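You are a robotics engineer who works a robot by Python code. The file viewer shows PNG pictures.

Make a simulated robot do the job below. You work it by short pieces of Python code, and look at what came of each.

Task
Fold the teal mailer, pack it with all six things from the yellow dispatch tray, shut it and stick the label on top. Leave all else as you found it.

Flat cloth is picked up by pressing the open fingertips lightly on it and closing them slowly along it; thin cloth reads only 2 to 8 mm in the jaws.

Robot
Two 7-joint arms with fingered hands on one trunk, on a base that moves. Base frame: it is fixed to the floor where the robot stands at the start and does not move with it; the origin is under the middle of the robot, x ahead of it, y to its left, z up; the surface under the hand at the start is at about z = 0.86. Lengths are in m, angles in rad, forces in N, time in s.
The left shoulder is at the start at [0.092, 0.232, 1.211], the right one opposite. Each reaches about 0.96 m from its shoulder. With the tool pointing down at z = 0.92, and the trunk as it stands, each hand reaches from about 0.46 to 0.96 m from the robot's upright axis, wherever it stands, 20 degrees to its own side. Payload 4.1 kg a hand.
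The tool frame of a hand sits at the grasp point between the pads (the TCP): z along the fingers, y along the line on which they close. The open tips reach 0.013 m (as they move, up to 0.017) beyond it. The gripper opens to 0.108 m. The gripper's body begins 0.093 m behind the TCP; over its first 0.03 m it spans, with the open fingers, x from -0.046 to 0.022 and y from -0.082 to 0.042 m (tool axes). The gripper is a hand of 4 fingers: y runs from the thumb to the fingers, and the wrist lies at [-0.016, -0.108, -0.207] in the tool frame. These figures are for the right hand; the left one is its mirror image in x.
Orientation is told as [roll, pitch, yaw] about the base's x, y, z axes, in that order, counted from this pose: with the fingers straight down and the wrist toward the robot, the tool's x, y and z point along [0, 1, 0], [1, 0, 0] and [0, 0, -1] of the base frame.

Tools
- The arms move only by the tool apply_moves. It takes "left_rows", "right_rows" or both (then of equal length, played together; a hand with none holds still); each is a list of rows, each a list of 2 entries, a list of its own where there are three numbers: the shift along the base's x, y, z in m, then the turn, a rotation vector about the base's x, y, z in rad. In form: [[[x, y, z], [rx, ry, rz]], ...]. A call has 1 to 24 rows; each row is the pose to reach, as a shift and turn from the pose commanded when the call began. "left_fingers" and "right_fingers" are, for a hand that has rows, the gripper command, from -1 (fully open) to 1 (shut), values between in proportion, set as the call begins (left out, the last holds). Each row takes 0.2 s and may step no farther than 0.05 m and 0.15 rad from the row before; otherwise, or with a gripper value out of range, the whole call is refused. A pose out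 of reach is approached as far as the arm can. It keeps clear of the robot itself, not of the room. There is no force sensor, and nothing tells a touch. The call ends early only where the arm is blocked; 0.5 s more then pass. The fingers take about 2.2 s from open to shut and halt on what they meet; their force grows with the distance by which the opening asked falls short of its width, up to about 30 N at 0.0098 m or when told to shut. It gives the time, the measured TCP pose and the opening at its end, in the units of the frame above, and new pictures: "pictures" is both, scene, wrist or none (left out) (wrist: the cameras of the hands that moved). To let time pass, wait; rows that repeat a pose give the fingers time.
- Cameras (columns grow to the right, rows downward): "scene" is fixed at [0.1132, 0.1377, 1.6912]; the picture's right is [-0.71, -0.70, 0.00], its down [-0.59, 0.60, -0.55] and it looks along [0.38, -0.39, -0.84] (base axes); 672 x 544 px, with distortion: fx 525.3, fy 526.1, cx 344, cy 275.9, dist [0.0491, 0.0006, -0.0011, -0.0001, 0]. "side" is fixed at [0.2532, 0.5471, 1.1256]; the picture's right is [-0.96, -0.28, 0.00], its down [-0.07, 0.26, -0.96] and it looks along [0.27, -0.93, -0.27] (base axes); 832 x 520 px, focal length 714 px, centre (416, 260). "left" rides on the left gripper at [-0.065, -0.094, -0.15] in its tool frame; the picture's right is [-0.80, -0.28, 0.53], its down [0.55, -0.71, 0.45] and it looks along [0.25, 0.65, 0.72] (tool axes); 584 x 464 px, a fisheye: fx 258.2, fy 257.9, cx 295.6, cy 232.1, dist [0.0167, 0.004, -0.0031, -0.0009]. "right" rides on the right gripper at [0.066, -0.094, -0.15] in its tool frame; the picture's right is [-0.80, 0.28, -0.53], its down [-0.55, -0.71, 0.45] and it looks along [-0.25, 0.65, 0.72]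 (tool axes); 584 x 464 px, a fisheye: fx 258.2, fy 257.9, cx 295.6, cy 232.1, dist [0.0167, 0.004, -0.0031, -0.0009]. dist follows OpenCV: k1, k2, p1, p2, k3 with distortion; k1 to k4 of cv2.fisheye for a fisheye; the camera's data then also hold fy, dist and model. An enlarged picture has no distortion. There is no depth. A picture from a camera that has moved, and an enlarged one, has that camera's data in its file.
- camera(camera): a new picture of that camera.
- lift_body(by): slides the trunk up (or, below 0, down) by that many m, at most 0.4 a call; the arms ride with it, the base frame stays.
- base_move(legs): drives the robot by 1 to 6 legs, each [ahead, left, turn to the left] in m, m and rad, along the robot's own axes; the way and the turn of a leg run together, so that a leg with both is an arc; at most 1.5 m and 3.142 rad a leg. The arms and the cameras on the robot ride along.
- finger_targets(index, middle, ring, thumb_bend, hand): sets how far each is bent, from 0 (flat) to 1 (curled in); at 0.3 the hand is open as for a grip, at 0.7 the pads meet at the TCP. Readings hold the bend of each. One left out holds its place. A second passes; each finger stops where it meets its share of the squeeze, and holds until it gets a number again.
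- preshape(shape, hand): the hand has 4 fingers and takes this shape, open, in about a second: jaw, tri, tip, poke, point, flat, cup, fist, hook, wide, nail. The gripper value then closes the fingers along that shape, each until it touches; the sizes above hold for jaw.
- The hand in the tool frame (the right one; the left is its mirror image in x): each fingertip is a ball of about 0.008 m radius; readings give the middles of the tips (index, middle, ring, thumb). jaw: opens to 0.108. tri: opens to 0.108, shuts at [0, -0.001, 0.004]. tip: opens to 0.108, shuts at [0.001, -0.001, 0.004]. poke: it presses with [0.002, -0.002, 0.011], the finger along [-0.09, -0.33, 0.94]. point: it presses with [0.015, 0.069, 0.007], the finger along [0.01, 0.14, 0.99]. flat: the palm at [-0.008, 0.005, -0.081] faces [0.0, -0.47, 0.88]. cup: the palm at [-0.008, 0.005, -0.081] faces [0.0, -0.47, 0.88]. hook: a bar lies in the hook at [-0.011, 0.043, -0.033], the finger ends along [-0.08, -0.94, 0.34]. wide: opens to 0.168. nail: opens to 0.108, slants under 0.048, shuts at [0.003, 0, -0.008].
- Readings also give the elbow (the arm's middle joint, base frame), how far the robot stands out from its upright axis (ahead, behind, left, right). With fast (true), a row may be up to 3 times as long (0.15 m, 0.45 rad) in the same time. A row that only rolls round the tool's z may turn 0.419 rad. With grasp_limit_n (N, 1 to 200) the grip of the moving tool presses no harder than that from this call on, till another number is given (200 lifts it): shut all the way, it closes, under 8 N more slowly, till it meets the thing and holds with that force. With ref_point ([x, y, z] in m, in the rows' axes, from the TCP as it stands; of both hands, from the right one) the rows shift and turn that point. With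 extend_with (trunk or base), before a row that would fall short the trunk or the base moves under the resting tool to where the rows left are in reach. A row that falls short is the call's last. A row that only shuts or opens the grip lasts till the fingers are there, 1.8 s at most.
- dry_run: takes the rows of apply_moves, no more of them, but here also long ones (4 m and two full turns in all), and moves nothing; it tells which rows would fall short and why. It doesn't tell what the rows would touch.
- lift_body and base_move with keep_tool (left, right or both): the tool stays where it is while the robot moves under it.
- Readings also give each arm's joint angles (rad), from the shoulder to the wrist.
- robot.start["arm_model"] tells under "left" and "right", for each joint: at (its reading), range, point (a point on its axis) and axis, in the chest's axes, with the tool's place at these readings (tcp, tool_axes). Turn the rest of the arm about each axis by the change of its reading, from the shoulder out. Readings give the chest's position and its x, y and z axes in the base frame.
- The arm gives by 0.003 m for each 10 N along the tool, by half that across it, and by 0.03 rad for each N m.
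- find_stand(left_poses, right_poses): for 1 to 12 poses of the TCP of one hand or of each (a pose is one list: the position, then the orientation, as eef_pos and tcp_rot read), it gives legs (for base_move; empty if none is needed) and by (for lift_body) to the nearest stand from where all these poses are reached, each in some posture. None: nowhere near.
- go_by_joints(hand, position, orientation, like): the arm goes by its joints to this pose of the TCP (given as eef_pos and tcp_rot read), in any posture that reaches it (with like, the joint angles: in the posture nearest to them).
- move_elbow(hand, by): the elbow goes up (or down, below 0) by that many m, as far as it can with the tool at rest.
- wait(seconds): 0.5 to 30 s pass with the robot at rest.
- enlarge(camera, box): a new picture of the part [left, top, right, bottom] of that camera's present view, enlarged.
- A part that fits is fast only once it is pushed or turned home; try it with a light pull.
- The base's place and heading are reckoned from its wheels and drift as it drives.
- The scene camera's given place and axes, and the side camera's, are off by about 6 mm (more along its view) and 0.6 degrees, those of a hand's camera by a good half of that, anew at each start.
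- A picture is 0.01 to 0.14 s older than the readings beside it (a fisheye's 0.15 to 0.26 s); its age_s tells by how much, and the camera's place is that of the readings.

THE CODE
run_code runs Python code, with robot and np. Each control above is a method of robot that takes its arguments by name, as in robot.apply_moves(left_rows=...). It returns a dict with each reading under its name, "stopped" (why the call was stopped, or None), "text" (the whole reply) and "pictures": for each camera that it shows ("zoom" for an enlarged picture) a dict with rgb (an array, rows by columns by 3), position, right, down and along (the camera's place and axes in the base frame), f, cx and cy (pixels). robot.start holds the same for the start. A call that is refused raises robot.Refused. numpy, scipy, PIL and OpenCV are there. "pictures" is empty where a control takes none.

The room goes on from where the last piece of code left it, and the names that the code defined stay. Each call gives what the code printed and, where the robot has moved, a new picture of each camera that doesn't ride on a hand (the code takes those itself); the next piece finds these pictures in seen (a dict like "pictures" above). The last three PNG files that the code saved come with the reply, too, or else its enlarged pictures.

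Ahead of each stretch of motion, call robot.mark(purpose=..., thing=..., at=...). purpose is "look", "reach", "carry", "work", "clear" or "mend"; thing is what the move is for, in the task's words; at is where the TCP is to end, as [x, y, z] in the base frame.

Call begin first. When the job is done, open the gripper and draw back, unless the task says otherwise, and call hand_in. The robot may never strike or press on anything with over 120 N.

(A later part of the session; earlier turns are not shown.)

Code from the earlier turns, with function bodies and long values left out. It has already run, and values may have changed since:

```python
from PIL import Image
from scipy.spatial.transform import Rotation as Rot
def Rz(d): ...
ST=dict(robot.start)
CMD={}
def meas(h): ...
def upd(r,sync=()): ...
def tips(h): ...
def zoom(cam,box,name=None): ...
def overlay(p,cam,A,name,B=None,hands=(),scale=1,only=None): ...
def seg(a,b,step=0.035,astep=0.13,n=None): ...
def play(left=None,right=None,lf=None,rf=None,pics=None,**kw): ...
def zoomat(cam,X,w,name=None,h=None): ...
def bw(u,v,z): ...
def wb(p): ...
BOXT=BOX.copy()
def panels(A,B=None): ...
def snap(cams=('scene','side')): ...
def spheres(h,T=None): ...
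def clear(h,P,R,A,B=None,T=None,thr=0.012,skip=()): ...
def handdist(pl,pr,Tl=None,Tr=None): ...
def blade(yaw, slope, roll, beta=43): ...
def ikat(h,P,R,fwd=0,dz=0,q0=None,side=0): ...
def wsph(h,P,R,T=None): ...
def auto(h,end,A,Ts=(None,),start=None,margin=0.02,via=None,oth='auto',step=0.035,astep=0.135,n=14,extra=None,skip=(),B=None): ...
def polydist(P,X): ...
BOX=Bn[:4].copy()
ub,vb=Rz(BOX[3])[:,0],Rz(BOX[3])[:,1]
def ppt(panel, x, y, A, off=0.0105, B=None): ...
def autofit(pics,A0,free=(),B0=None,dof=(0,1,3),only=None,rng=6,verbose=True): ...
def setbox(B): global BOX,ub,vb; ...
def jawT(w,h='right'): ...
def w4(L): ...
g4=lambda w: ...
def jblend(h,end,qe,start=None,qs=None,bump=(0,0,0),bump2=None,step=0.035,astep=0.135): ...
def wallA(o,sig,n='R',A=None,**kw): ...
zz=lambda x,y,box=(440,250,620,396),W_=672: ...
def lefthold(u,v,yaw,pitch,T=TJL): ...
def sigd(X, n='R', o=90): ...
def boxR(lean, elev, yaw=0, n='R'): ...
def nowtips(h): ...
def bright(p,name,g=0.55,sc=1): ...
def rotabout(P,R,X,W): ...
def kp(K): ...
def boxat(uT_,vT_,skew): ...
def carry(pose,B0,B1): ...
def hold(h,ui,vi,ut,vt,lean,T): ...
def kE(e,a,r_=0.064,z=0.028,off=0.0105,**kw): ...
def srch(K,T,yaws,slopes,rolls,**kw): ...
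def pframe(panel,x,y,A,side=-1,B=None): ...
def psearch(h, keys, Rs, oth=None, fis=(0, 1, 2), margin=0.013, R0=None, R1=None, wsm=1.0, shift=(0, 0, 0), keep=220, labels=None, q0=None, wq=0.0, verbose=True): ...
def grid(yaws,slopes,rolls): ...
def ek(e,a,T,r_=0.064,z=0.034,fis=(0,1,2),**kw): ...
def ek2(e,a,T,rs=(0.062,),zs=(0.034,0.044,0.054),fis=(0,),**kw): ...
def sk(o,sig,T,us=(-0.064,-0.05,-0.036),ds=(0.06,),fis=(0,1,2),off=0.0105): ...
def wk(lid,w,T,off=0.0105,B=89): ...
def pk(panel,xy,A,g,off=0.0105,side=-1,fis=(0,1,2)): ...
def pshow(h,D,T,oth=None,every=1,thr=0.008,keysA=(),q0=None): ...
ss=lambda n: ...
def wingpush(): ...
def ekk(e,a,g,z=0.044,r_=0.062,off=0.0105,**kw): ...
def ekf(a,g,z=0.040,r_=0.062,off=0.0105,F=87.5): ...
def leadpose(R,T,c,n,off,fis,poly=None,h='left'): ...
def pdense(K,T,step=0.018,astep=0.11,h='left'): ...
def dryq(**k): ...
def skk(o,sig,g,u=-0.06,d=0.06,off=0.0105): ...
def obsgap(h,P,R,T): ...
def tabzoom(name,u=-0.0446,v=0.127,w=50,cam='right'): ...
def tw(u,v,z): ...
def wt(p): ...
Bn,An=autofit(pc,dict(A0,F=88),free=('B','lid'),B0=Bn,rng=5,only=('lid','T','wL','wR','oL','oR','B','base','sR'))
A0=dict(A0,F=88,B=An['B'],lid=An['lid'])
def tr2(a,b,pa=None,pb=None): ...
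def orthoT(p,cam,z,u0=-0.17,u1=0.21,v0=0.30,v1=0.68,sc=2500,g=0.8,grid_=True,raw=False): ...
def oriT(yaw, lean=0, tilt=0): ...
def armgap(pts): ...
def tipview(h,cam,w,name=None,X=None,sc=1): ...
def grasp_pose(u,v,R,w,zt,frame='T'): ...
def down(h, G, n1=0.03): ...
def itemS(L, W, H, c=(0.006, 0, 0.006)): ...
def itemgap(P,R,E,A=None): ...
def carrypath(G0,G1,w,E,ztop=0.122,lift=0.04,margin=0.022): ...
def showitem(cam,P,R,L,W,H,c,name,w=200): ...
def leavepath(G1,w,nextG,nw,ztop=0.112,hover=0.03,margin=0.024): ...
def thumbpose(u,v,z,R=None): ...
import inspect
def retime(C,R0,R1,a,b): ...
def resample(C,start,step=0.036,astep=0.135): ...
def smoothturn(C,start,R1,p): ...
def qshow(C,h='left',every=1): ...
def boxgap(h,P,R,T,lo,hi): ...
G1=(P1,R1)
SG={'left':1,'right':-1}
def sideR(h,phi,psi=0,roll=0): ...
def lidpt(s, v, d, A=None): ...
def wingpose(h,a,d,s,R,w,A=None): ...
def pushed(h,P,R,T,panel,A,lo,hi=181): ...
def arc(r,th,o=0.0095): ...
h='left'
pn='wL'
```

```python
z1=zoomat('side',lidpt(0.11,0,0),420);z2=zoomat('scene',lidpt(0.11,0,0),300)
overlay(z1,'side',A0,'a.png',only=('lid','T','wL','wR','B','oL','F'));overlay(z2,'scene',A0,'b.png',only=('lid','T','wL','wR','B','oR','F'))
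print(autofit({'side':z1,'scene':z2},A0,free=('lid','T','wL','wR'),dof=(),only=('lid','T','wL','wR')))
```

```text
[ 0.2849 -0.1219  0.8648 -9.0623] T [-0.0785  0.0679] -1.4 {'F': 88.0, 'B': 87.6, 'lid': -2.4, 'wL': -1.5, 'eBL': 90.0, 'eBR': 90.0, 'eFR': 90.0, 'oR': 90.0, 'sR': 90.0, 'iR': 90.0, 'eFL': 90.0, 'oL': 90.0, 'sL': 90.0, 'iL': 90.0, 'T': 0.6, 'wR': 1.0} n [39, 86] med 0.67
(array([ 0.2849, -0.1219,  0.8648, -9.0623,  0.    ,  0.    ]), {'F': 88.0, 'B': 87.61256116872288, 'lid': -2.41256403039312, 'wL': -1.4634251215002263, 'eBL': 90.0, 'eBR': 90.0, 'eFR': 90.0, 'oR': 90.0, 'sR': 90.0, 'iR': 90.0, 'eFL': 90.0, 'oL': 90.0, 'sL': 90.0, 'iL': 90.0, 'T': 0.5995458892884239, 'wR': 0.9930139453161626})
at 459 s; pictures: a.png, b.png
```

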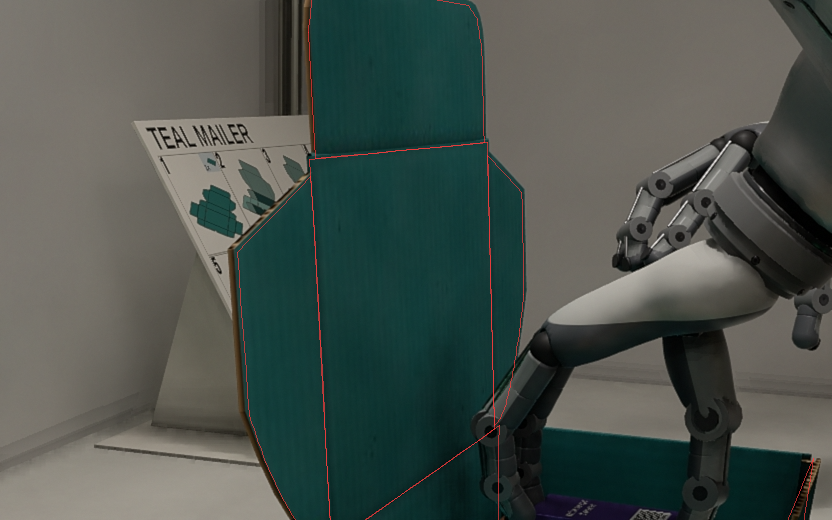

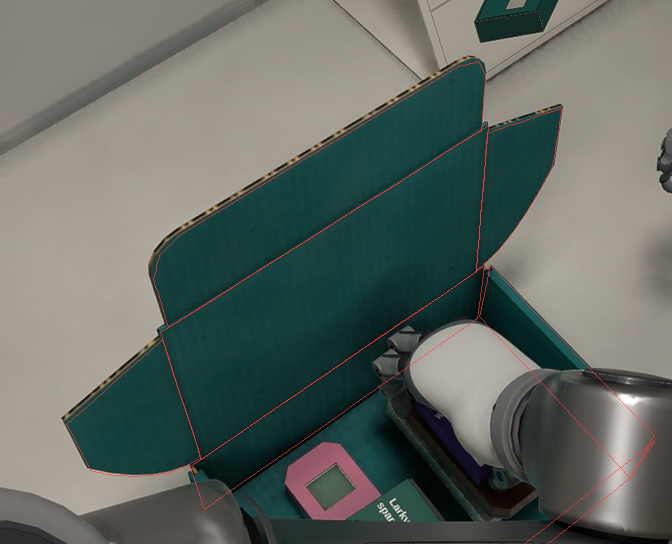

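```python
A0=dict(A0,lid=-2.4,T=0.6,wL=-1.2,wR=1.0)
RL=sideR('left',30,-3);RR=sideR('right',30,-3);WW=0.050
rel=[(G1[0]-[0,0,0.001],G1[1]),(G1[0]-[0,0,0.001],G1[1]),(G1[0]+[0,0,0.004],G1[1]),(G1[0]+[0,0,0.025]-0.003*ub,G1[1]),(G1[0]+[0,0,0.05]-0.008*ub,G1[1])]
preL=wingpose('left',0.092,-0.022,0.095,RL,WW)
L1=auto('left',preL,A0,Ts=(jawT(0.084,'left'),jawT(WW,'left')),start=rel[-1],via=[[-0.03,0.03,0.04],[-0.08,0.1,0.03]],margin=0.022,step=0.04,oth=None)
L2=[wingpose('left',0.078,-0.031,0.09,RL,WW),wingpose('left',0.062,-0.032,0.086,RL,WW),wingpose('left',0.052,-0.029,0.085,RL,WW)]
RH=sideR('right',30,0)
HR=(lidpt(0.197,-0.088,-0.0015)-RH@np.array([0,0,0.004]),RH);preR=(HR[0]-RH[:,2]*0.055,RH)
R1_=auto('right',preR,A0,Ts=(jawT(0.1,'right'),jawT(0.05,'right')),margin=0.025,step=0.036,oth=None)
R2_=seg(preR,HR,0.02)
print(len(L1),len(R1_));print(dryq(left=rel+L1+L2));print(dryq(right=R1_+R2_))
qshow(rel+L1+L2,every=3);qshow(R1_+R2_,'right',every=2)
print([clear('left',P,R,A0,T=jawT(WW,'left'),thr=0.016) for P,R in L1+L2])
print([clear('right',P,R,A0,T=jawT(WW,'right'),thr=0.016) for P,R in R1_+R2_]);print(clear('right',*HR,A0,T=jawT(0.003,'right'),thr=0.006))
```

```text
auto: worst shortfall mm 0.3 min gap 21.7 [-0.05  0.1   0.   -0.   -0.    0.01 -0.09  0.19  0.01 -0.   -0.    0.01]
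auto: worst shortfall mm 0.0 min gap 25.0 [-0.   -0.01  0.02  0.   -0.   -0.   -0.   -0.01  0.01  0.   -0.   -0.  ]
11 7
every row is in reach
every row is in reach
0 [-0.075  0.023  0.06 ] -2.0 [ 1.55  0.39 -1.65  2.09  0.77 -1.54  2.08] 0.0 [-0.14  0.37  0.34]
3 [-0.078  0.023  0.086] -2.0 [ 1.64  0.41 -1.65  2.12  0.84 -1.53  2.1 ] 0.0 [-0.14  0.37  0.37]
6 [-0.086  0.098  0.123] -1.0 [ 1.48  0.69 -1.51  2.35  0.74 -1.51  2.05] 0.0 [-0.16  0.49  0.35]
9 [-0.08   0.209  0.141] -1.0 [ 1.03  1.05 -1.11  2.49  0.68 -1.28  1.79] 0.0 [-0.27  0.64  0.27]
12 [-0.029  0.299  0.164] -2.0 [ 0.63  1.21 -0.63  2.3   1.04 -0.82  1.4 ] 0.0 [-0.37  0.69  0.24]
15 [0.077 0.277 0.177] -4.0 [ 0.71  0.93 -0.52  1.89  1.41 -0.76  1.04] 0.0 [-0.31  0.63  0.18]
18 [0.082 0.237 0.167] -4.0 [ 0.72  0.83 -0.54  1.88  1.27 -0.78  1.11] 0.0 [-0.29  0.6   0.16]
0 [-0.086 -0.187  0.177] 21.0 [ 1.    1.91 -1.24  2.37  2.2  -0.07 -0.09] 0.0 [-0.48 -0.48  0.45]
2 [-0.05  -0.155  0.226] 12.0 [ 0.5   1.79 -0.61  2.33  1.62 -0.19  0.77] 0.0 [-0.46 -0.49  0.41]
4 [-0.014 -0.117  0.269] 4.0 [ 0.45  1.43 -0.26  2.25  1.48 -0.62  1.12] 0.0 [-0.4  -0.49  0.3 ]
6 [ 0.024 -0.073  0.306] -1.0 [ 0.63  1.21 -0.28  2.18  1.38 -0.84  1.42] 0.0 [-0.33 -0.45  0.25]
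8 [ 0.024 -0.041  0.287] -1.0 [ 0.64  1.11 -0.32  2.21  1.24 -0.89  1.49] 0.0 [-0.32 -0.43  0.22]
9 [ 0.025 -0.026  0.278] -1.0 [ 0.64  1.06 -0.34  2.22  1.17 -0.91  1.51] 0.0 [-0.31 -0.42  0.21]
['', '', '', '', '', '', '', '', '', '', '', '', 'wL/th3:13 wL/th2:13', 'wL/th3:5 wL/th2:5']
['', '', '', '', '', '', '', '', '', '']
T/thT:1 T/idxT:3 T/midT:4
at 459 s; pictures: scene, side
```

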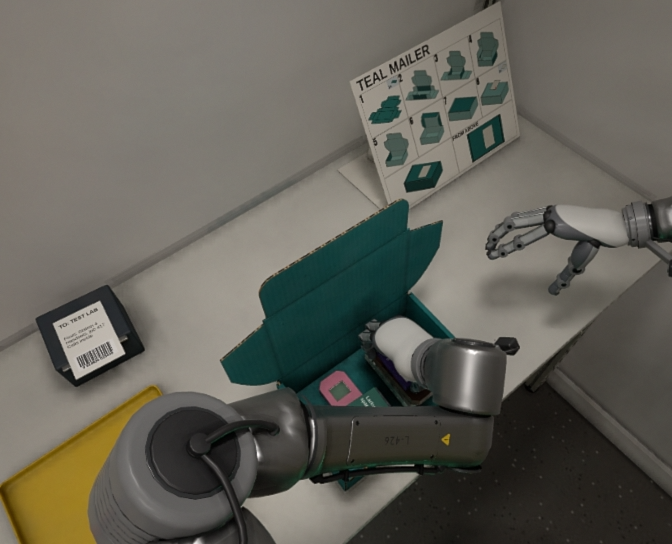

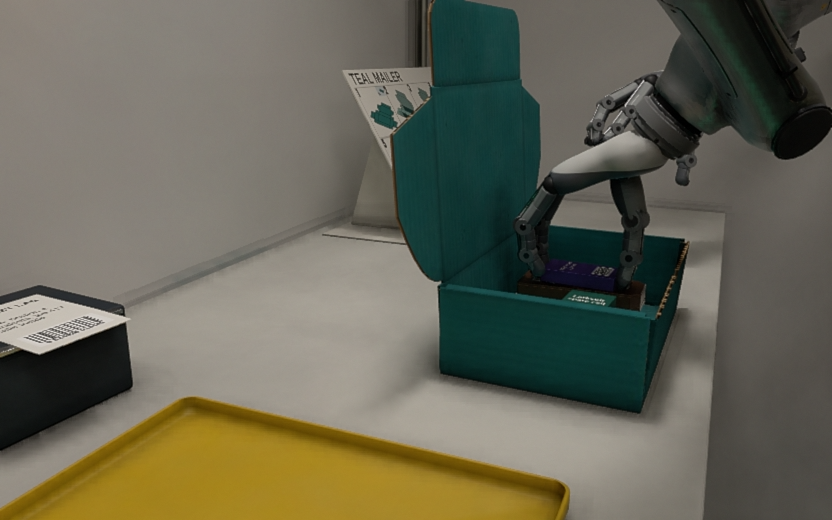

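```python
Ls=L1+L2;Rs=[CMD['right']]*4+R1_+R2_
print(min([handdist(a,b,jawT(WW,'left'),jawT(0.1,'right')) for a,b in zip(Ls,Rs)],key=lambda x:x[2]))
robot.mark(purpose='clear',thing='purple carton',at=list(rel[-1][0]))
r=play(left=[rel[0]]+rel,lf=g4(0.084))
robot.mark(purpose='reach',thing='mailer lid and left wing',at=list(Ls[-1][0]))
r=play(left=Ls,right=Rs,lf=g4(WW),rf=g4(WW))
for h in('left','right'): print(h,ST[h+'_opening'],ST[h+'_joint angles'],wt(np.array(ST[h+'_elbow'])).round(2),(meas(h)[0]-CMD[h][0]).round(4),wb(tips(h)).round(4))
z2=zoomat('scene',lidpt(0.10,0,0.03),380);overlay(z2,'scene',A0,'a.png',only=('lid','T','wL','wR'),hands=('left','right'))
zoom('right',[120,100,460,440],'b.png');zoom('left',[120,100,460,440],'c.png')
```

```text
('idx1', 'idxT', np.float64(0.204))
left 0.0502 [1.281, 1.168, -1.562, 1.871, 0.733, -0.017, 2.002] [-0.27  0.64  0.35] [ 0.0016 -0.0001 -0.0002] [[0.1907 0.1646 0.1714]
 [0.1901 0.173  0.1557]
 [0.1923 0.1851 0.1432]
 [0.1249 0.174  0.1626]]
right 0.0496 [1.286, 1.508, -1.381, 2.222, 0.792, -0.237, 2.11] [-0.34 -0.45  0.41] [-0.0009 -0.0006  0.0007] [[ 0.1364 -0.0832  0.2841]
 [ 0.1374 -0.0935  0.2682]
 [ 0.1373 -0.1037  0.255 ]
 [ 0.0715 -0.0907  0.275 ]]
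at 464 s; pictures: scene, side, a.png, b.png, c.png
```

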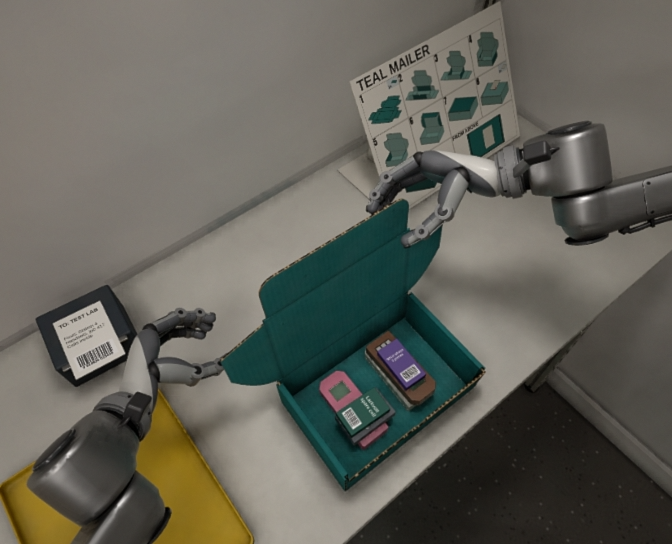

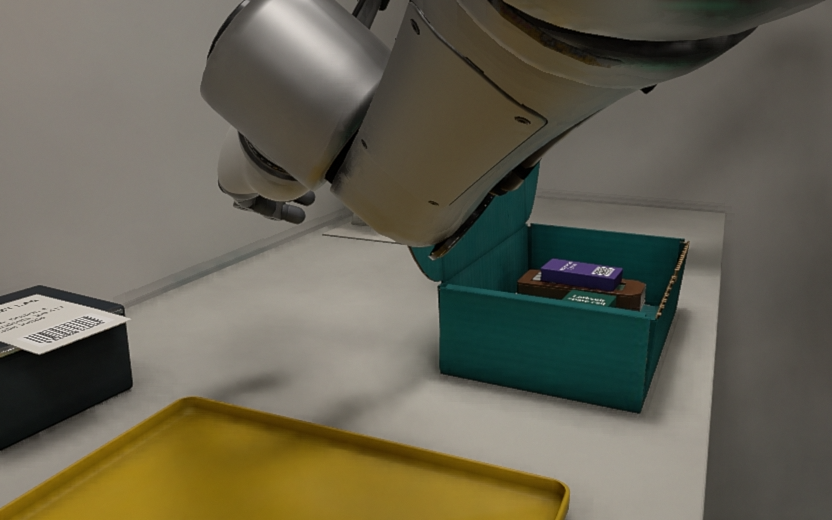

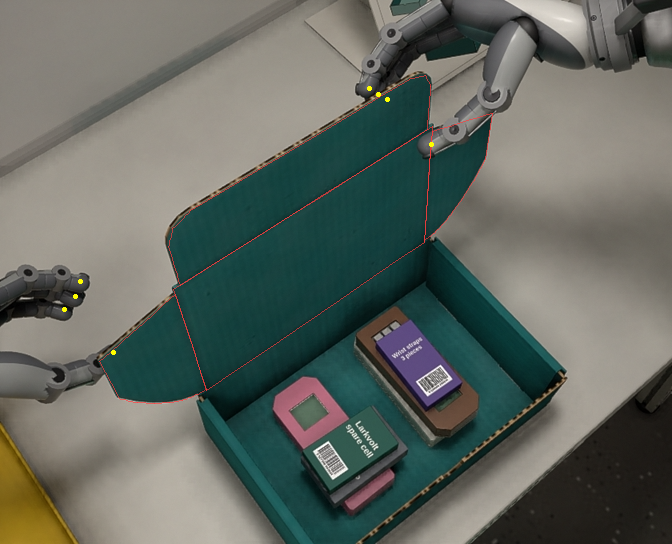

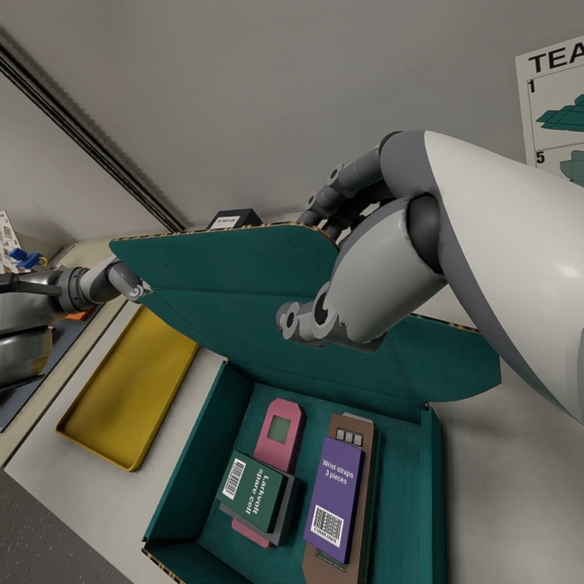

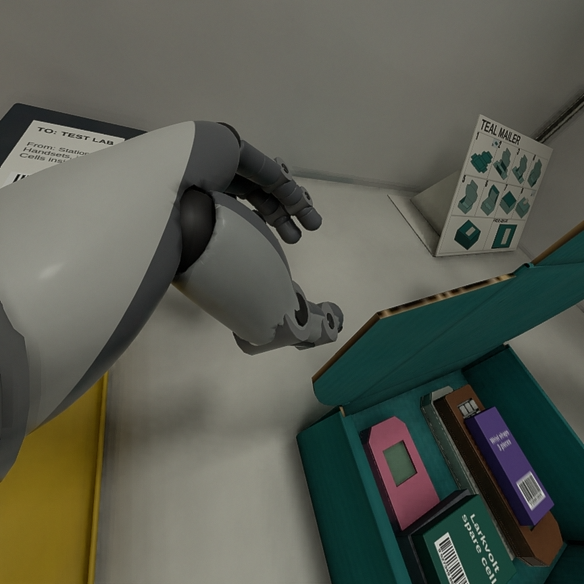

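```python
robot.mark(purpose='work',thing='mailer lid (hold)',at=list(HR[0]))
r=play(right=[HR],rf=1,grasp_limit_n=15);print(ST['right_opening'],(meas('right')[0]-CMD['right'][0]).round(4))
S1=[wingpose('left',0.0515,-0.017,0.085,RL,WW)]+[wingpose('left',*arc(0.049,t,0.011),0.085,RL,WW) for t in (10,27,44,61,78,93,105)]
robot.mark(purpose='work',thing='left lid wing',at=list(S1[-1][0]))
r=play(left=S1)
for h in('left','right'): print(h,ST[h+'_opening'],ST[h+'_joint angles'],(meas(h)[0]-CMD[h][0]).round(4),wb(tips(h)).round(4))
z2=zoomat('scene',lidpt(0.10,0,0.03),380);overlay(z2,'scene',dict(A0,wL=105),'a.png',only=('lid','T','wL','wR','F','oR'),hands=('left','right'))
zoom('left',[120,100,460,440],'c.png')
```

```text
0.0 [-0.0009 -0.0008  0.0004]
left 0.0494 [1.065, 1.168, -1.306, 2.14, 0.48, -0.304, 2.166] [ 0.0011  0.0014 -0.0002] [[0.1115 0.1123 0.1779]
 [0.111  0.1206 0.1622]
 [0.1131 0.1328 0.1497]
 [0.0466 0.1217 0.1693]]
right 0.0 [1.307, 1.511, -1.396, 2.222, 0.813, -0.232, 2.096] [-0.0012 -0.0006  0.0002] [[ 0.1063 -0.0838  0.2856]
 [ 0.1085 -0.0952  0.2673]
 [ 0.1082 -0.1053  0.2538]
 [ 0.0929 -0.0891  0.2771]]
at 469 s; pictures: scene, side, a.png, c.png
```

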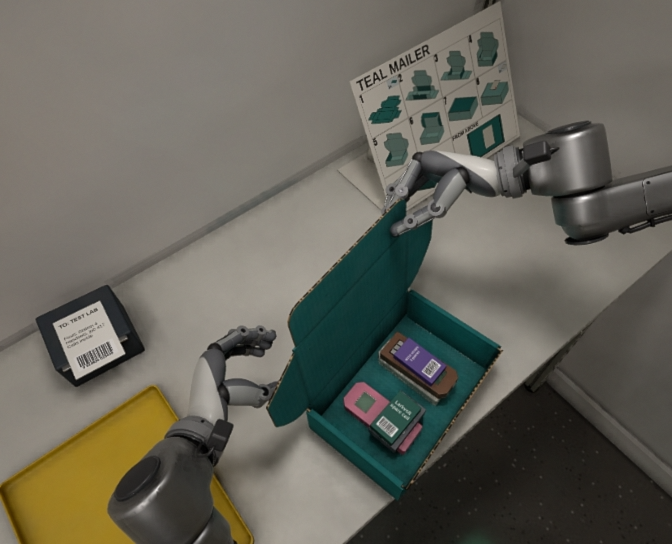

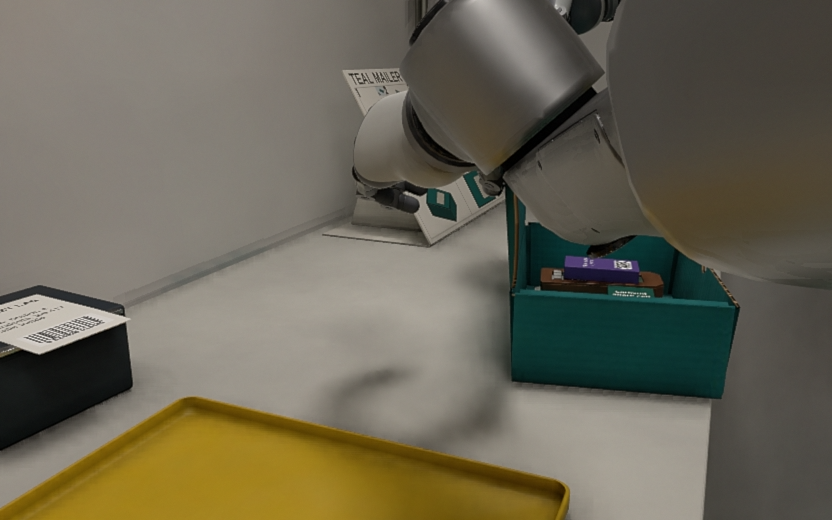

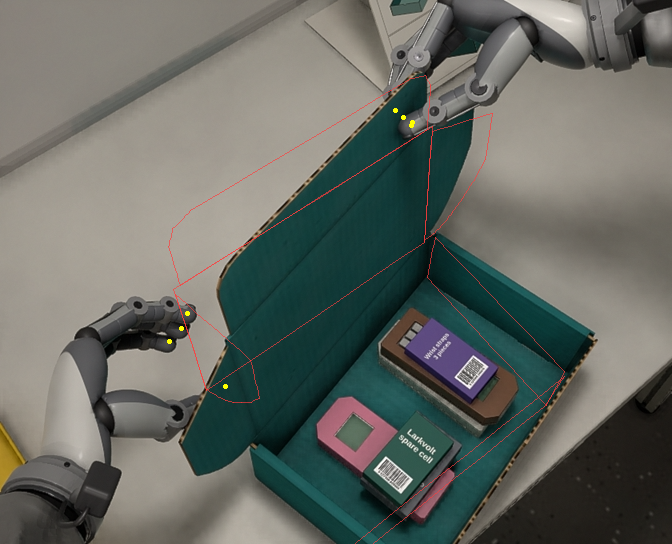

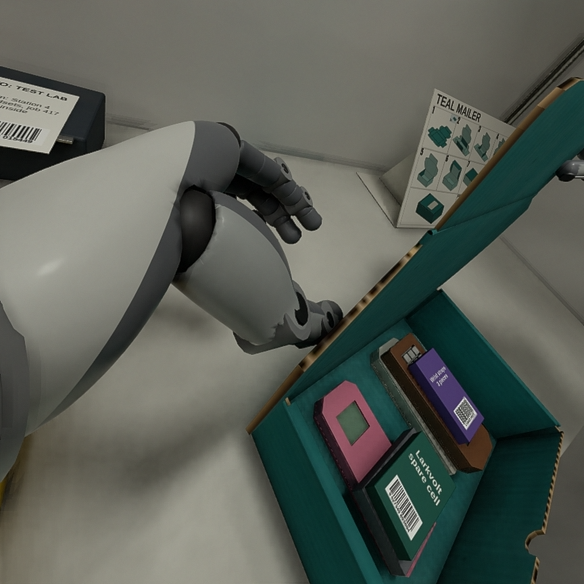

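```python
upd(robot.wait(seconds=0.5))
S_=snap(('scene','side'));seen.update(S_)
z1=zoom('side',[440,130,800,440]);z2=zoom('scene',[240,180,540,520])
Image.fromarray(z2['rgb']).save('c.png')
piv=bw(0.09,-0.09,0);Bn=BOX.copy();Bn[:3]=piv+Rz(16)@(BOX[:3]-piv);Bn[3]+=16
for rng in(14,8):
    Bn,An=autofit({'side':z1,'scene':z2},dict(A0,wL=8) if rng==14 else An,free=('lid','T','wL','wR'),B0=Bn,rng=rng)
overlay(z1,'side',An,'a.png',B=Bn[:4]);overlay(z2,'scene',An,'b.png',B=Bn[:4],hands=('left','right'))
print(wt(panels(An,Bn[:4])['base']).round(3))
```

```text
[ 0.2555 -0.1456  0.8648  5.209 ] T [-0.1044  0.0405] 12.9 {'F': 88.0, 'B': 87.6, 'lid': -2.7, 'wL': 11.3, 'eBL': 90.0, 'eBR': 90.0, 'eFR': 90.0, 'oR': 90.0, 'sR': 90.0, 'iR': 90.0, 'eFL': 90.0, 'oL': 90.0, 'sL': 90.0, 'iL': 90.0, 'T': -0.7, 'wR': 0.2} n [148, 297] med 0.7
[ 0.2555 -0.1456  0.8648  5.2067] T [-0.1044  0.0405] 12.9 {'F': 88.0, 'B': 87.6, 'lid': -2.7, 'wL': 11.4, 'eBL': 90.0, 'eBR': 90.0, 'eFR': 90.0, 'oR': 90.0, 'sR': 90.0, 'iR': 90.0, 'eFL': 90.0, 'oL': 90.0, 'sL': 90.0, 'iL': 90.0, 'T': -0.7, 'wR': 0.2} n [147, 297] med 0.69
[[-0.157 -0.107  0.005]
 [-0.216  0.151  0.005]
 [-0.052  0.189  0.005]
 [ 0.007 -0.07   0.005]]
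at 470 s; pictures: scene, side, c.png, a.png, b.png
```

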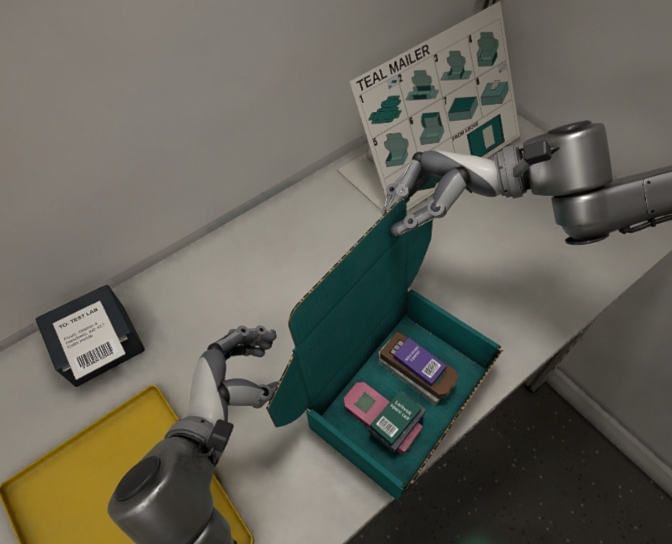

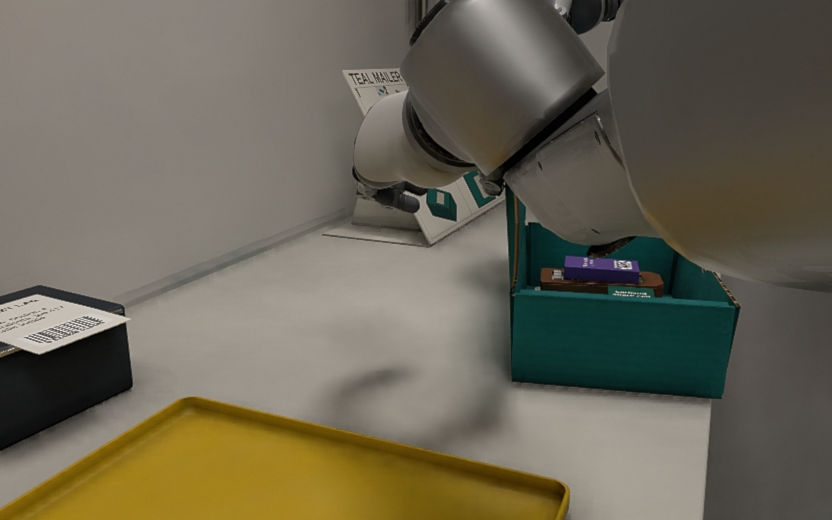

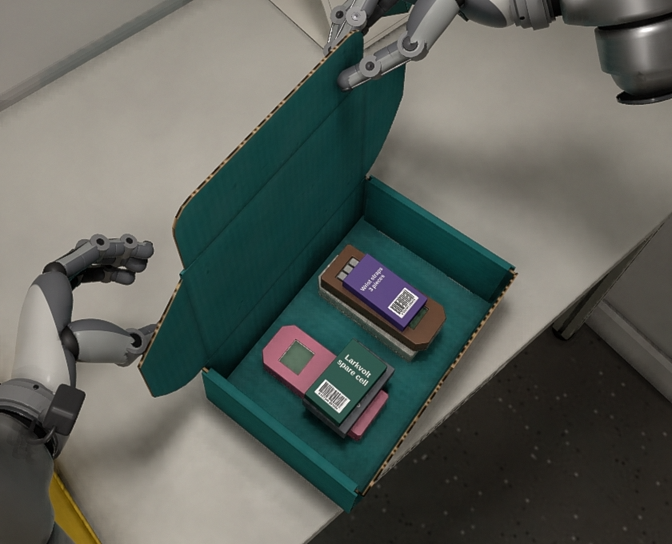

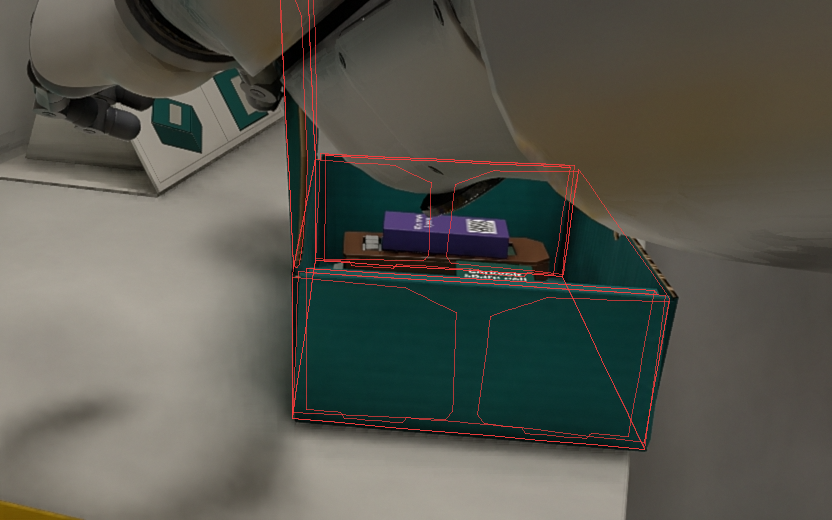

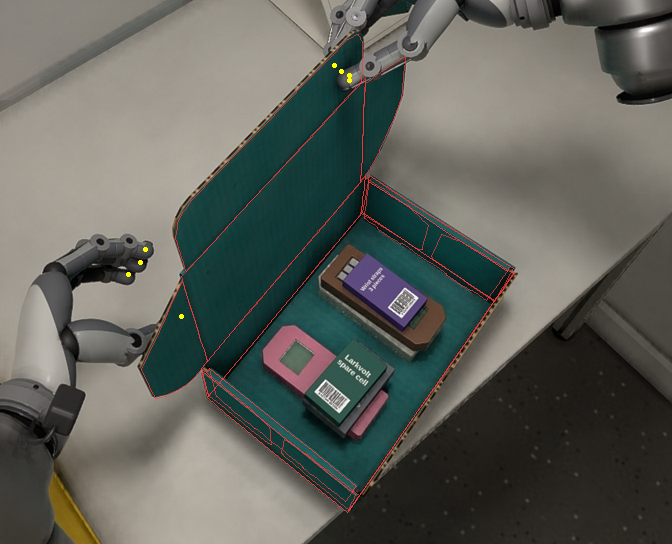

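```python
BOX_home=BOX.copy();HR_home=CMD['right']
setbox(Bn[:4]);A0=dict(An)
print(BOX,ub,vb)
sdir=lidpt(1,0,0)-lidpt(0,0,0);sdir/=np.linalg.norm(sdir)
robot.mark(purpose='mend',thing='mailer (press it down by the lid)',at=list(HR[0]-0.006*sdir))
r=play(right=[HR,HR,HR,(HR[0]-0.002*sdir,HR[1]),(HR[0]-0.0045*sdir,HR[1]),(HR[0]-0.006*sdir,HR[1])],rf=1,grasp_limit_n=30)
print(ST['right_opening'],'dev',(meas('right')[0]-CMD['right'][0]).round(4),Rot.from_matrix(meas('right')[1]@HR[1].T).as_rotvec().round(3),wb(tips('right')).round(4))
print(wb(tips('left')).round(4))
z2=zoom('scene',[240,180,540,520]);overlay(z2,'scene',A0,'b.png',hands=('left','right'));zoom('right',[120,100,460,440],'a.png')
```

```text
[ 0.2555 -0.1456  0.8648  5.2067] [0.9959 0.0907 0.    ] [-0.0907  0.9959  0.    ]
0.0 dev [-0.0005 -0.0008  0.0048] [-0.002 -0.003  0.009] [[ 0.1132 -0.0877  0.2812]
 [ 0.1124 -0.0962  0.2675]
 [ 0.1105 -0.1079  0.2538]
 [ 0.1001 -0.089   0.2768]]
[[0.1667 0.102  0.1782]
 [0.1682 0.1102 0.1625]
 [0.1733 0.1214 0.1499]
 [0.1053 0.1264 0.1694]]
at 471 s; pictures: scene, side, b.png, a.png
```

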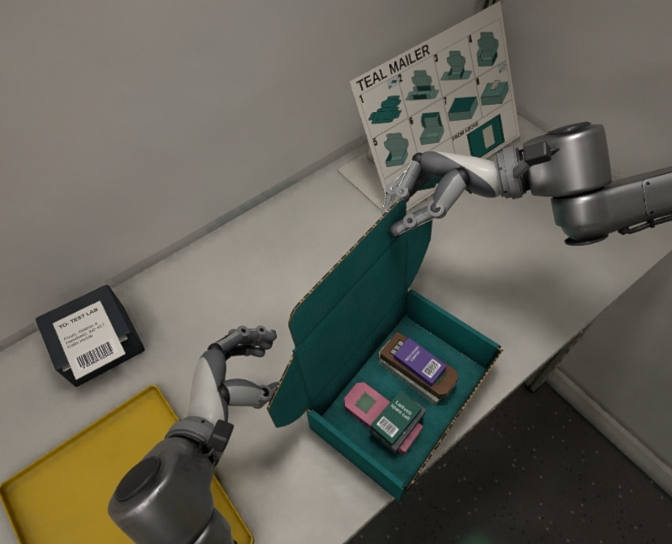

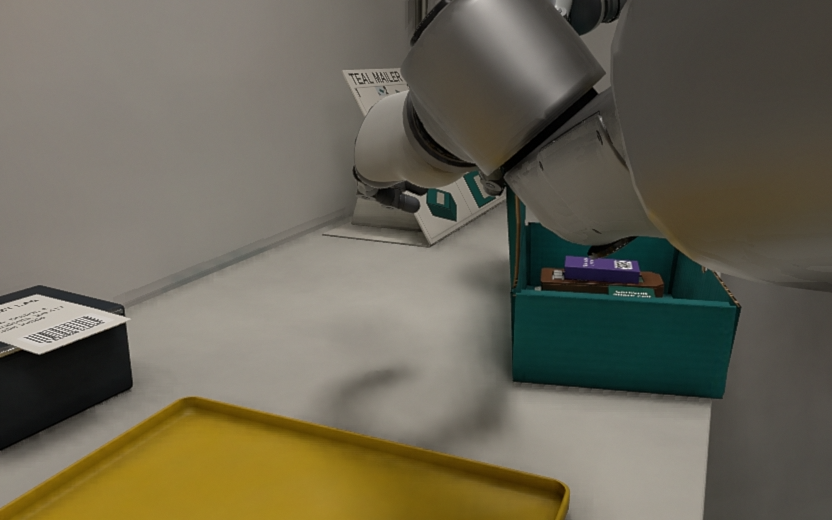

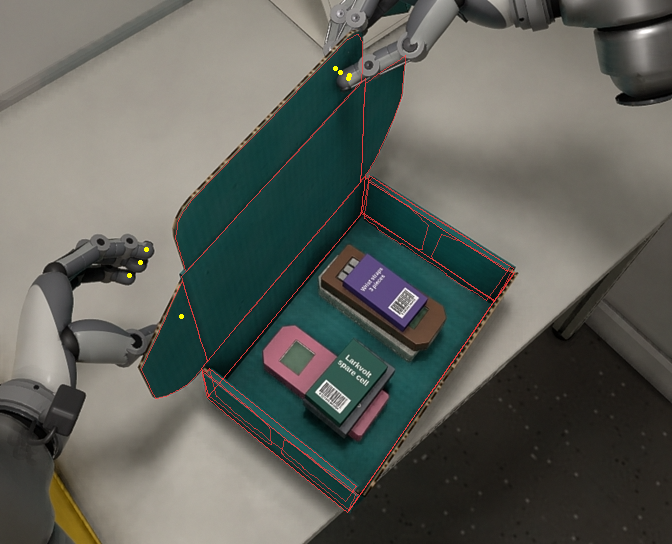

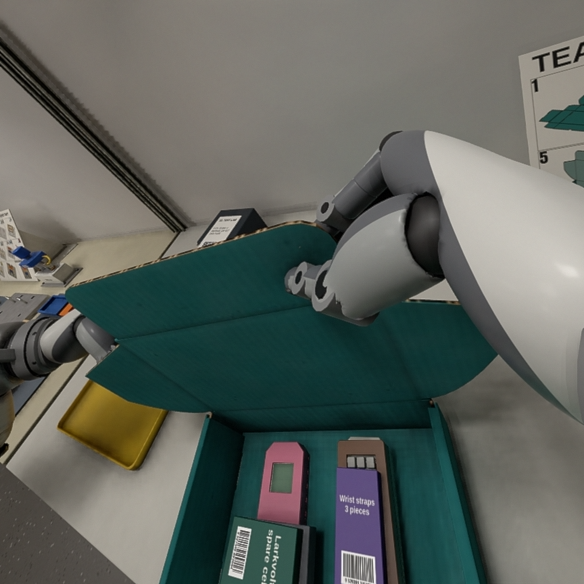

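```python
Rold=RL;RL=sideR('left',30,-5);Rmid=seg((np.zeros(3),Rold),(np.zeros(3),RL),n=3)
S0_=[wingpose('left',0.02,-0.014,0.088,Rmid[0][1],WW),wingpose('left',0.04,-0.016,0.086,Rmid[1][1],WW),wingpose('left',0.053,-0.011,0.085,RL,WW)]
S1=[wingpose('left',*arc(0.051,t,0.011),0.085,RL,WW) for t in (14,28,42,55)]
print(dryq(left=S0_+S1))
robot.mark(purpose='work',thing='left lid wing',at=list(S1[-1][0]))
r=play(left=S0_+S1)
for h in('left','right'): print(h,ST[h+'_opening'],ST[h+'_joint angles'],(meas(h)[0]-CMD[h][0]).round(4),wb(tips(h)).round(4))
z2=zoom('scene',[240,180,540,520]);overlay(z2,'scene',dict(A0,wL=55),'b.png',hands=('left','right'))
```

```text
every row is in reach
left 0.0487 [0.78, 1.213, -1.093, 2.374, 0.215, -0.623, 2.361] [ 0.0013  0.0023 -0.0006] [[0.1268 0.1507 0.1765]
 [0.1266 0.1591 0.1609]
 [0.1292 0.1712 0.1484]
 [0.0635 0.162  0.1674]]
right 0.0 [1.283, 1.503, -1.386, 2.215, 0.794, -0.222, 2.098] [-0.001   0.0001  0.0037] [[ 0.1133 -0.0863  0.2819]
 [ 0.1132 -0.0944  0.268 ]
 [ 0.1101 -0.107   0.2527]
 [ 0.0997 -0.0881  0.2757]]
at 473 s; pictures: scene, side, b.png
```

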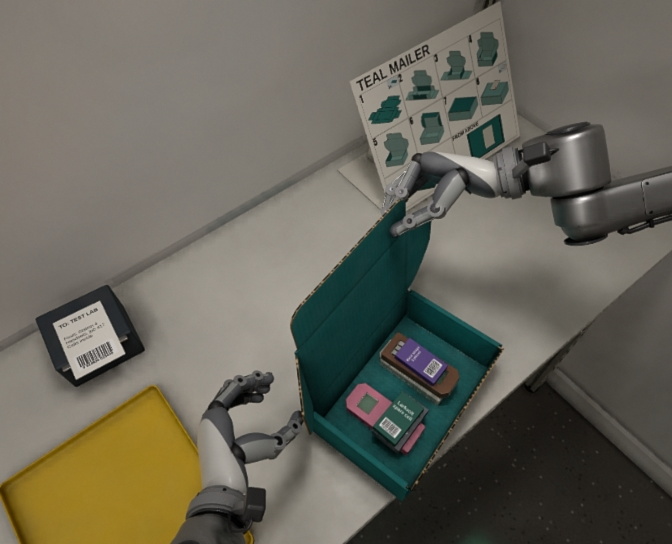

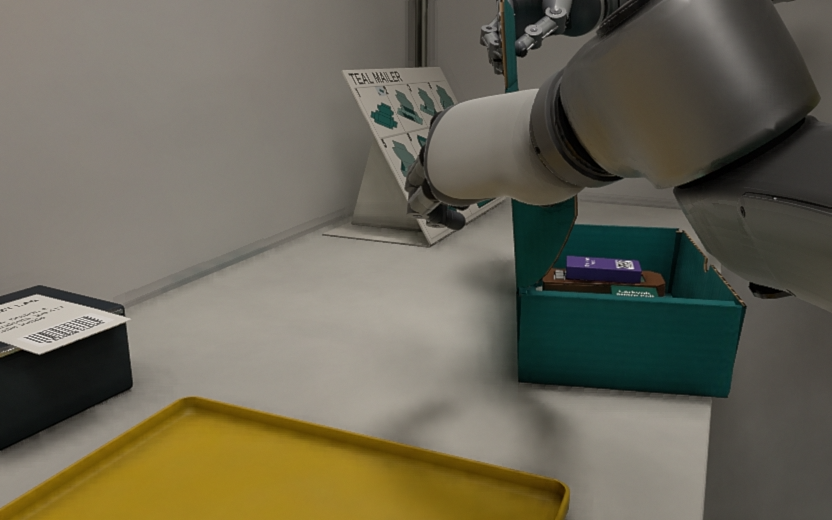

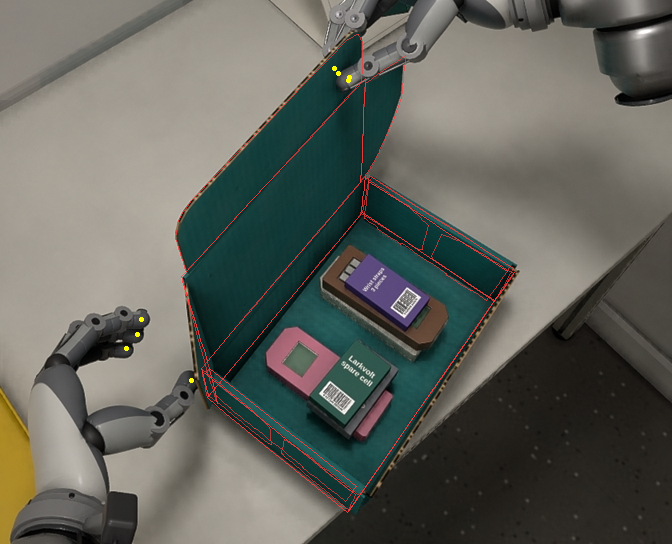

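```python
def refit(A,free,rng=(8,),cams=('side','scene'),dof=(0,1,3),only=None,put=True):
    pc={}
    if 'side' in cams: pc['side']=zoomat('side',bw(0.02,0,0.13),420)
    if 'scene' in cams: pc['scene']=zoomat('scene',bw(0.02,0,0.10),340)
    B=BOX.copy()
    for g in rng: B,A=autofit(pc,A,free=free,B0=B,rng=g,dof=dof,only=only,verbose=False)
    print('box',wt(B[:3])[:2].round(4),round(B[3]-BOXT[3],2),{k:round(A[k],1) for k in free})
    if put: setbox(B[:4])
    return A,pc
A1,pc=refit(dict(A0,wL=52),('lid','T','wL'));A0=dict(A1)
RL0=RL;RL=sideR('left',30,-10);Rm_=[x[1] for x in seg((np.zeros(3),RL0),(np.zeros(3),RL),n=4)]
S1=[wingpose('left',*arc(0.050,t,0.011),0.085,R,WW) for t,R in zip((67,80,93,106),Rm_)]
def pinchrows(h,R,s=0.085,A=None):
    out=[]
    for a,w,df in((-0.016,0.041,-0.0135),(-0.027,0.031,-0.0125),(-0.035,0.022,-0.012),(-0.039,0.012,-0.0115),(-0.041,0.006,-0.011),(-0.041,0.006,-0.011)):
        T=jawT(w,h);P=lidpt(s,SG[h]*(0.1225+a),0,A)-R@T[3];n=lidpt(0,0,1,A)-lidpt(0,0,0,A);n/=np.linalg.norm(n)
        f=((T[:2]@R.T+P-lidpt(0,0,0,A))@n).max();out.append((P+n*(df-f),R))
    return out
S2=pinchrows('left',RL);msg=dryq(left=S1+S2);print(msg);qshow(S1+S2,every=3)
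print([clear('left',P,R,A0,T=jawT(WW,'left'),thr=0.012,skip=('wL',)) for P,R in S1])
if 'every row' in msg:
    HRp=(HR[0]-0.008*sdir,HR[1])
    r=play(left=[CMD['left']]+S1,right=[HRp])
    for h in('left','right'): print(h,ST[h+'_opening'],ST[h+'_joint angles'],(meas(h)[0]-CMD[h][0]).round(4),wb(tips(h)).round(4))
    z2=zoom('scene',[240,180,540,520]);overlay(z2,'scene',dict(A0,wL=106),'b.png',hands=('left','right'));zoom('left',[120,100,460,440],'c.png')
```

```text
box [-0.108   0.0383] 14.14 {'lid': -3.0, 'T': -1.8, 'wL': 45.8}
every row is in reach
0 [-0.06   0.204  0.173] 7.0 [ 0.47  0.86 -0.62  2.43  0.54 -0.96  1.81] 0.0 [-0.36  0.63  0.11]
3 [-0.06   0.168  0.174] 4.0 [ 0.48  0.68 -0.57  2.41  0.57 -1.08  1.68] 0.0 [-0.35  0.58  0.07]
6 [-0.04   0.144  0.17 ] 4.0 [ 0.51  0.58 -0.58  2.34  0.54 -1.11  1.64] 0.0 [-0.33  0.54  0.06]
9 [-0.033  0.142  0.167] 4.0 [ 0.52  0.57 -0.58  2.32  0.54 -1.11  1.63] 0.0 [-0.33  0.54  0.06]
['', 'lid/idxT:8', 'lid/idxT:4 lid/idx3:6 lid/midT:8', 'lid/idxT:3 lid/idx3:5 lid/idx2:6']
left 0.0517 [0.845, 1.103, -1.147, 2.382, 0.22, -0.693, 2.335] [-0.0012 -0.0018 -0.0008] [[0.1065 0.099  0.1778]
 [0.1083 0.1083 0.1624]
 [0.112  0.1201 0.1499]
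 [0.0407 0.1173 0.1693]]
right 0.0 [1.264, 1.497, -1.372, 2.211, 0.773, -0.223, 2.11] [-0.0006  0.0006  0.0057] [[ 0.1163 -0.0872  0.2801]
 [ 0.1141 -0.097   0.2662]
 [ 0.1135 -0.1087  0.2518]
 [ 0.1032 -0.0895  0.2757]]
at 475 s; pictures: scene, side, b.png, c.png
```

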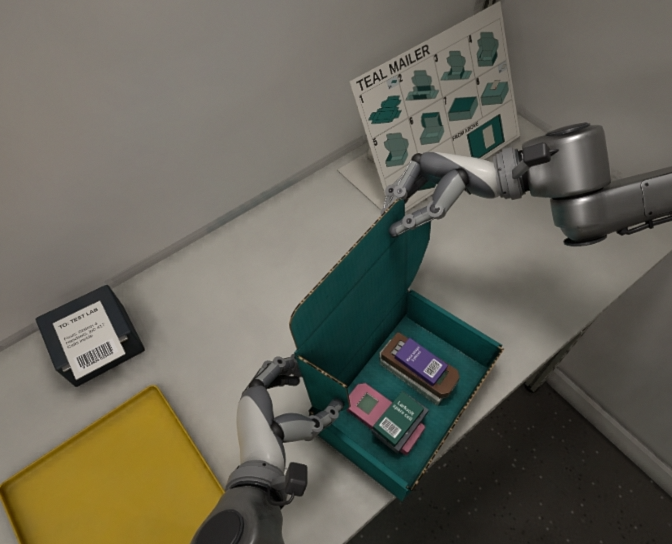

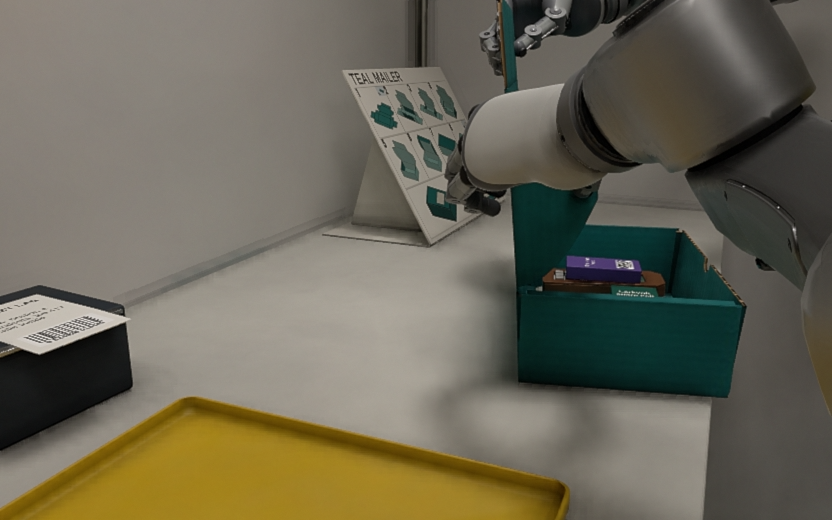

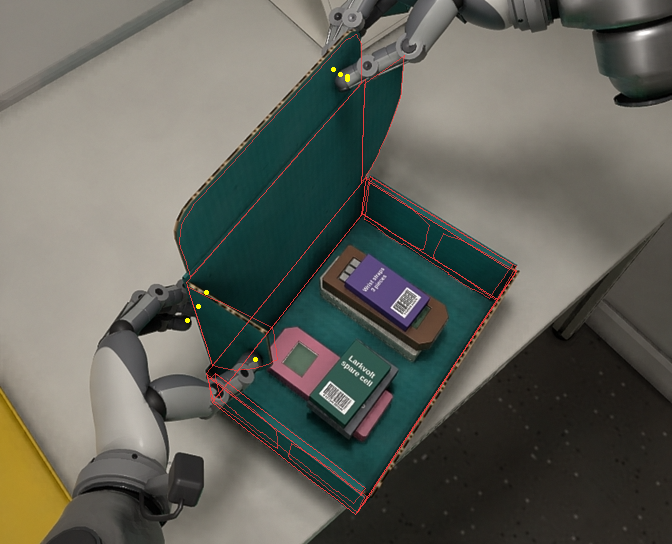

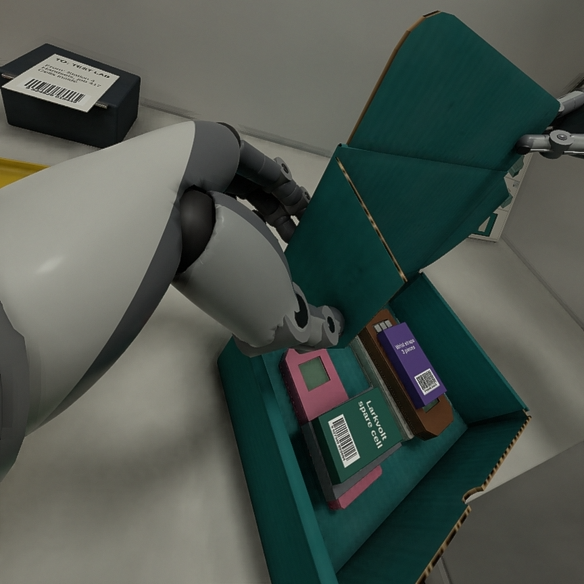

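```python
robot.mark(purpose='work',thing='left lid wing (crease)',at=list(S2[-1][0]))
r=play(left=S2+[S2[-1]]*2,lf=1,grasp_limit_n=30)
for h in('left','right'): print(h,ST[h+'_opening'],ST[h+'_bend'],(meas(h)[0]-CMD[h][0]).round(4),wb(tips(h)).round(4))
z2=zoom('scene',[240,180,540,520]);overlay(z2,'scene',dict(A0,wL=178),'b.png',hands=('left','right'));zoom('left',[120,100,460,440],'c.png');zoom('right',[120,100,460,440],'a.png')
```

```text
left 0.0158 [0.7, 0.7, 0.68, 0.65] [0.0014 0.006  0.0018] [[0.1109 0.0801 0.175 ]
 [0.1096 0.0904 0.1602]
 [0.1127 0.0996 0.145 ]
 [0.0943 0.0885 0.171 ]]
right 0.0 [0.7, 0.71, 0.71, 0.67] [ 0.0018 -0.0074  0.0044] [[ 0.1188 -0.0951  0.2804]
 [ 0.117  -0.1045  0.2654]
 [ 0.1149 -0.117   0.2498]
 [ 0.1046 -0.097   0.2744]]
at 477 s; pictures: scene, side, b.png, c.png, a.png
```

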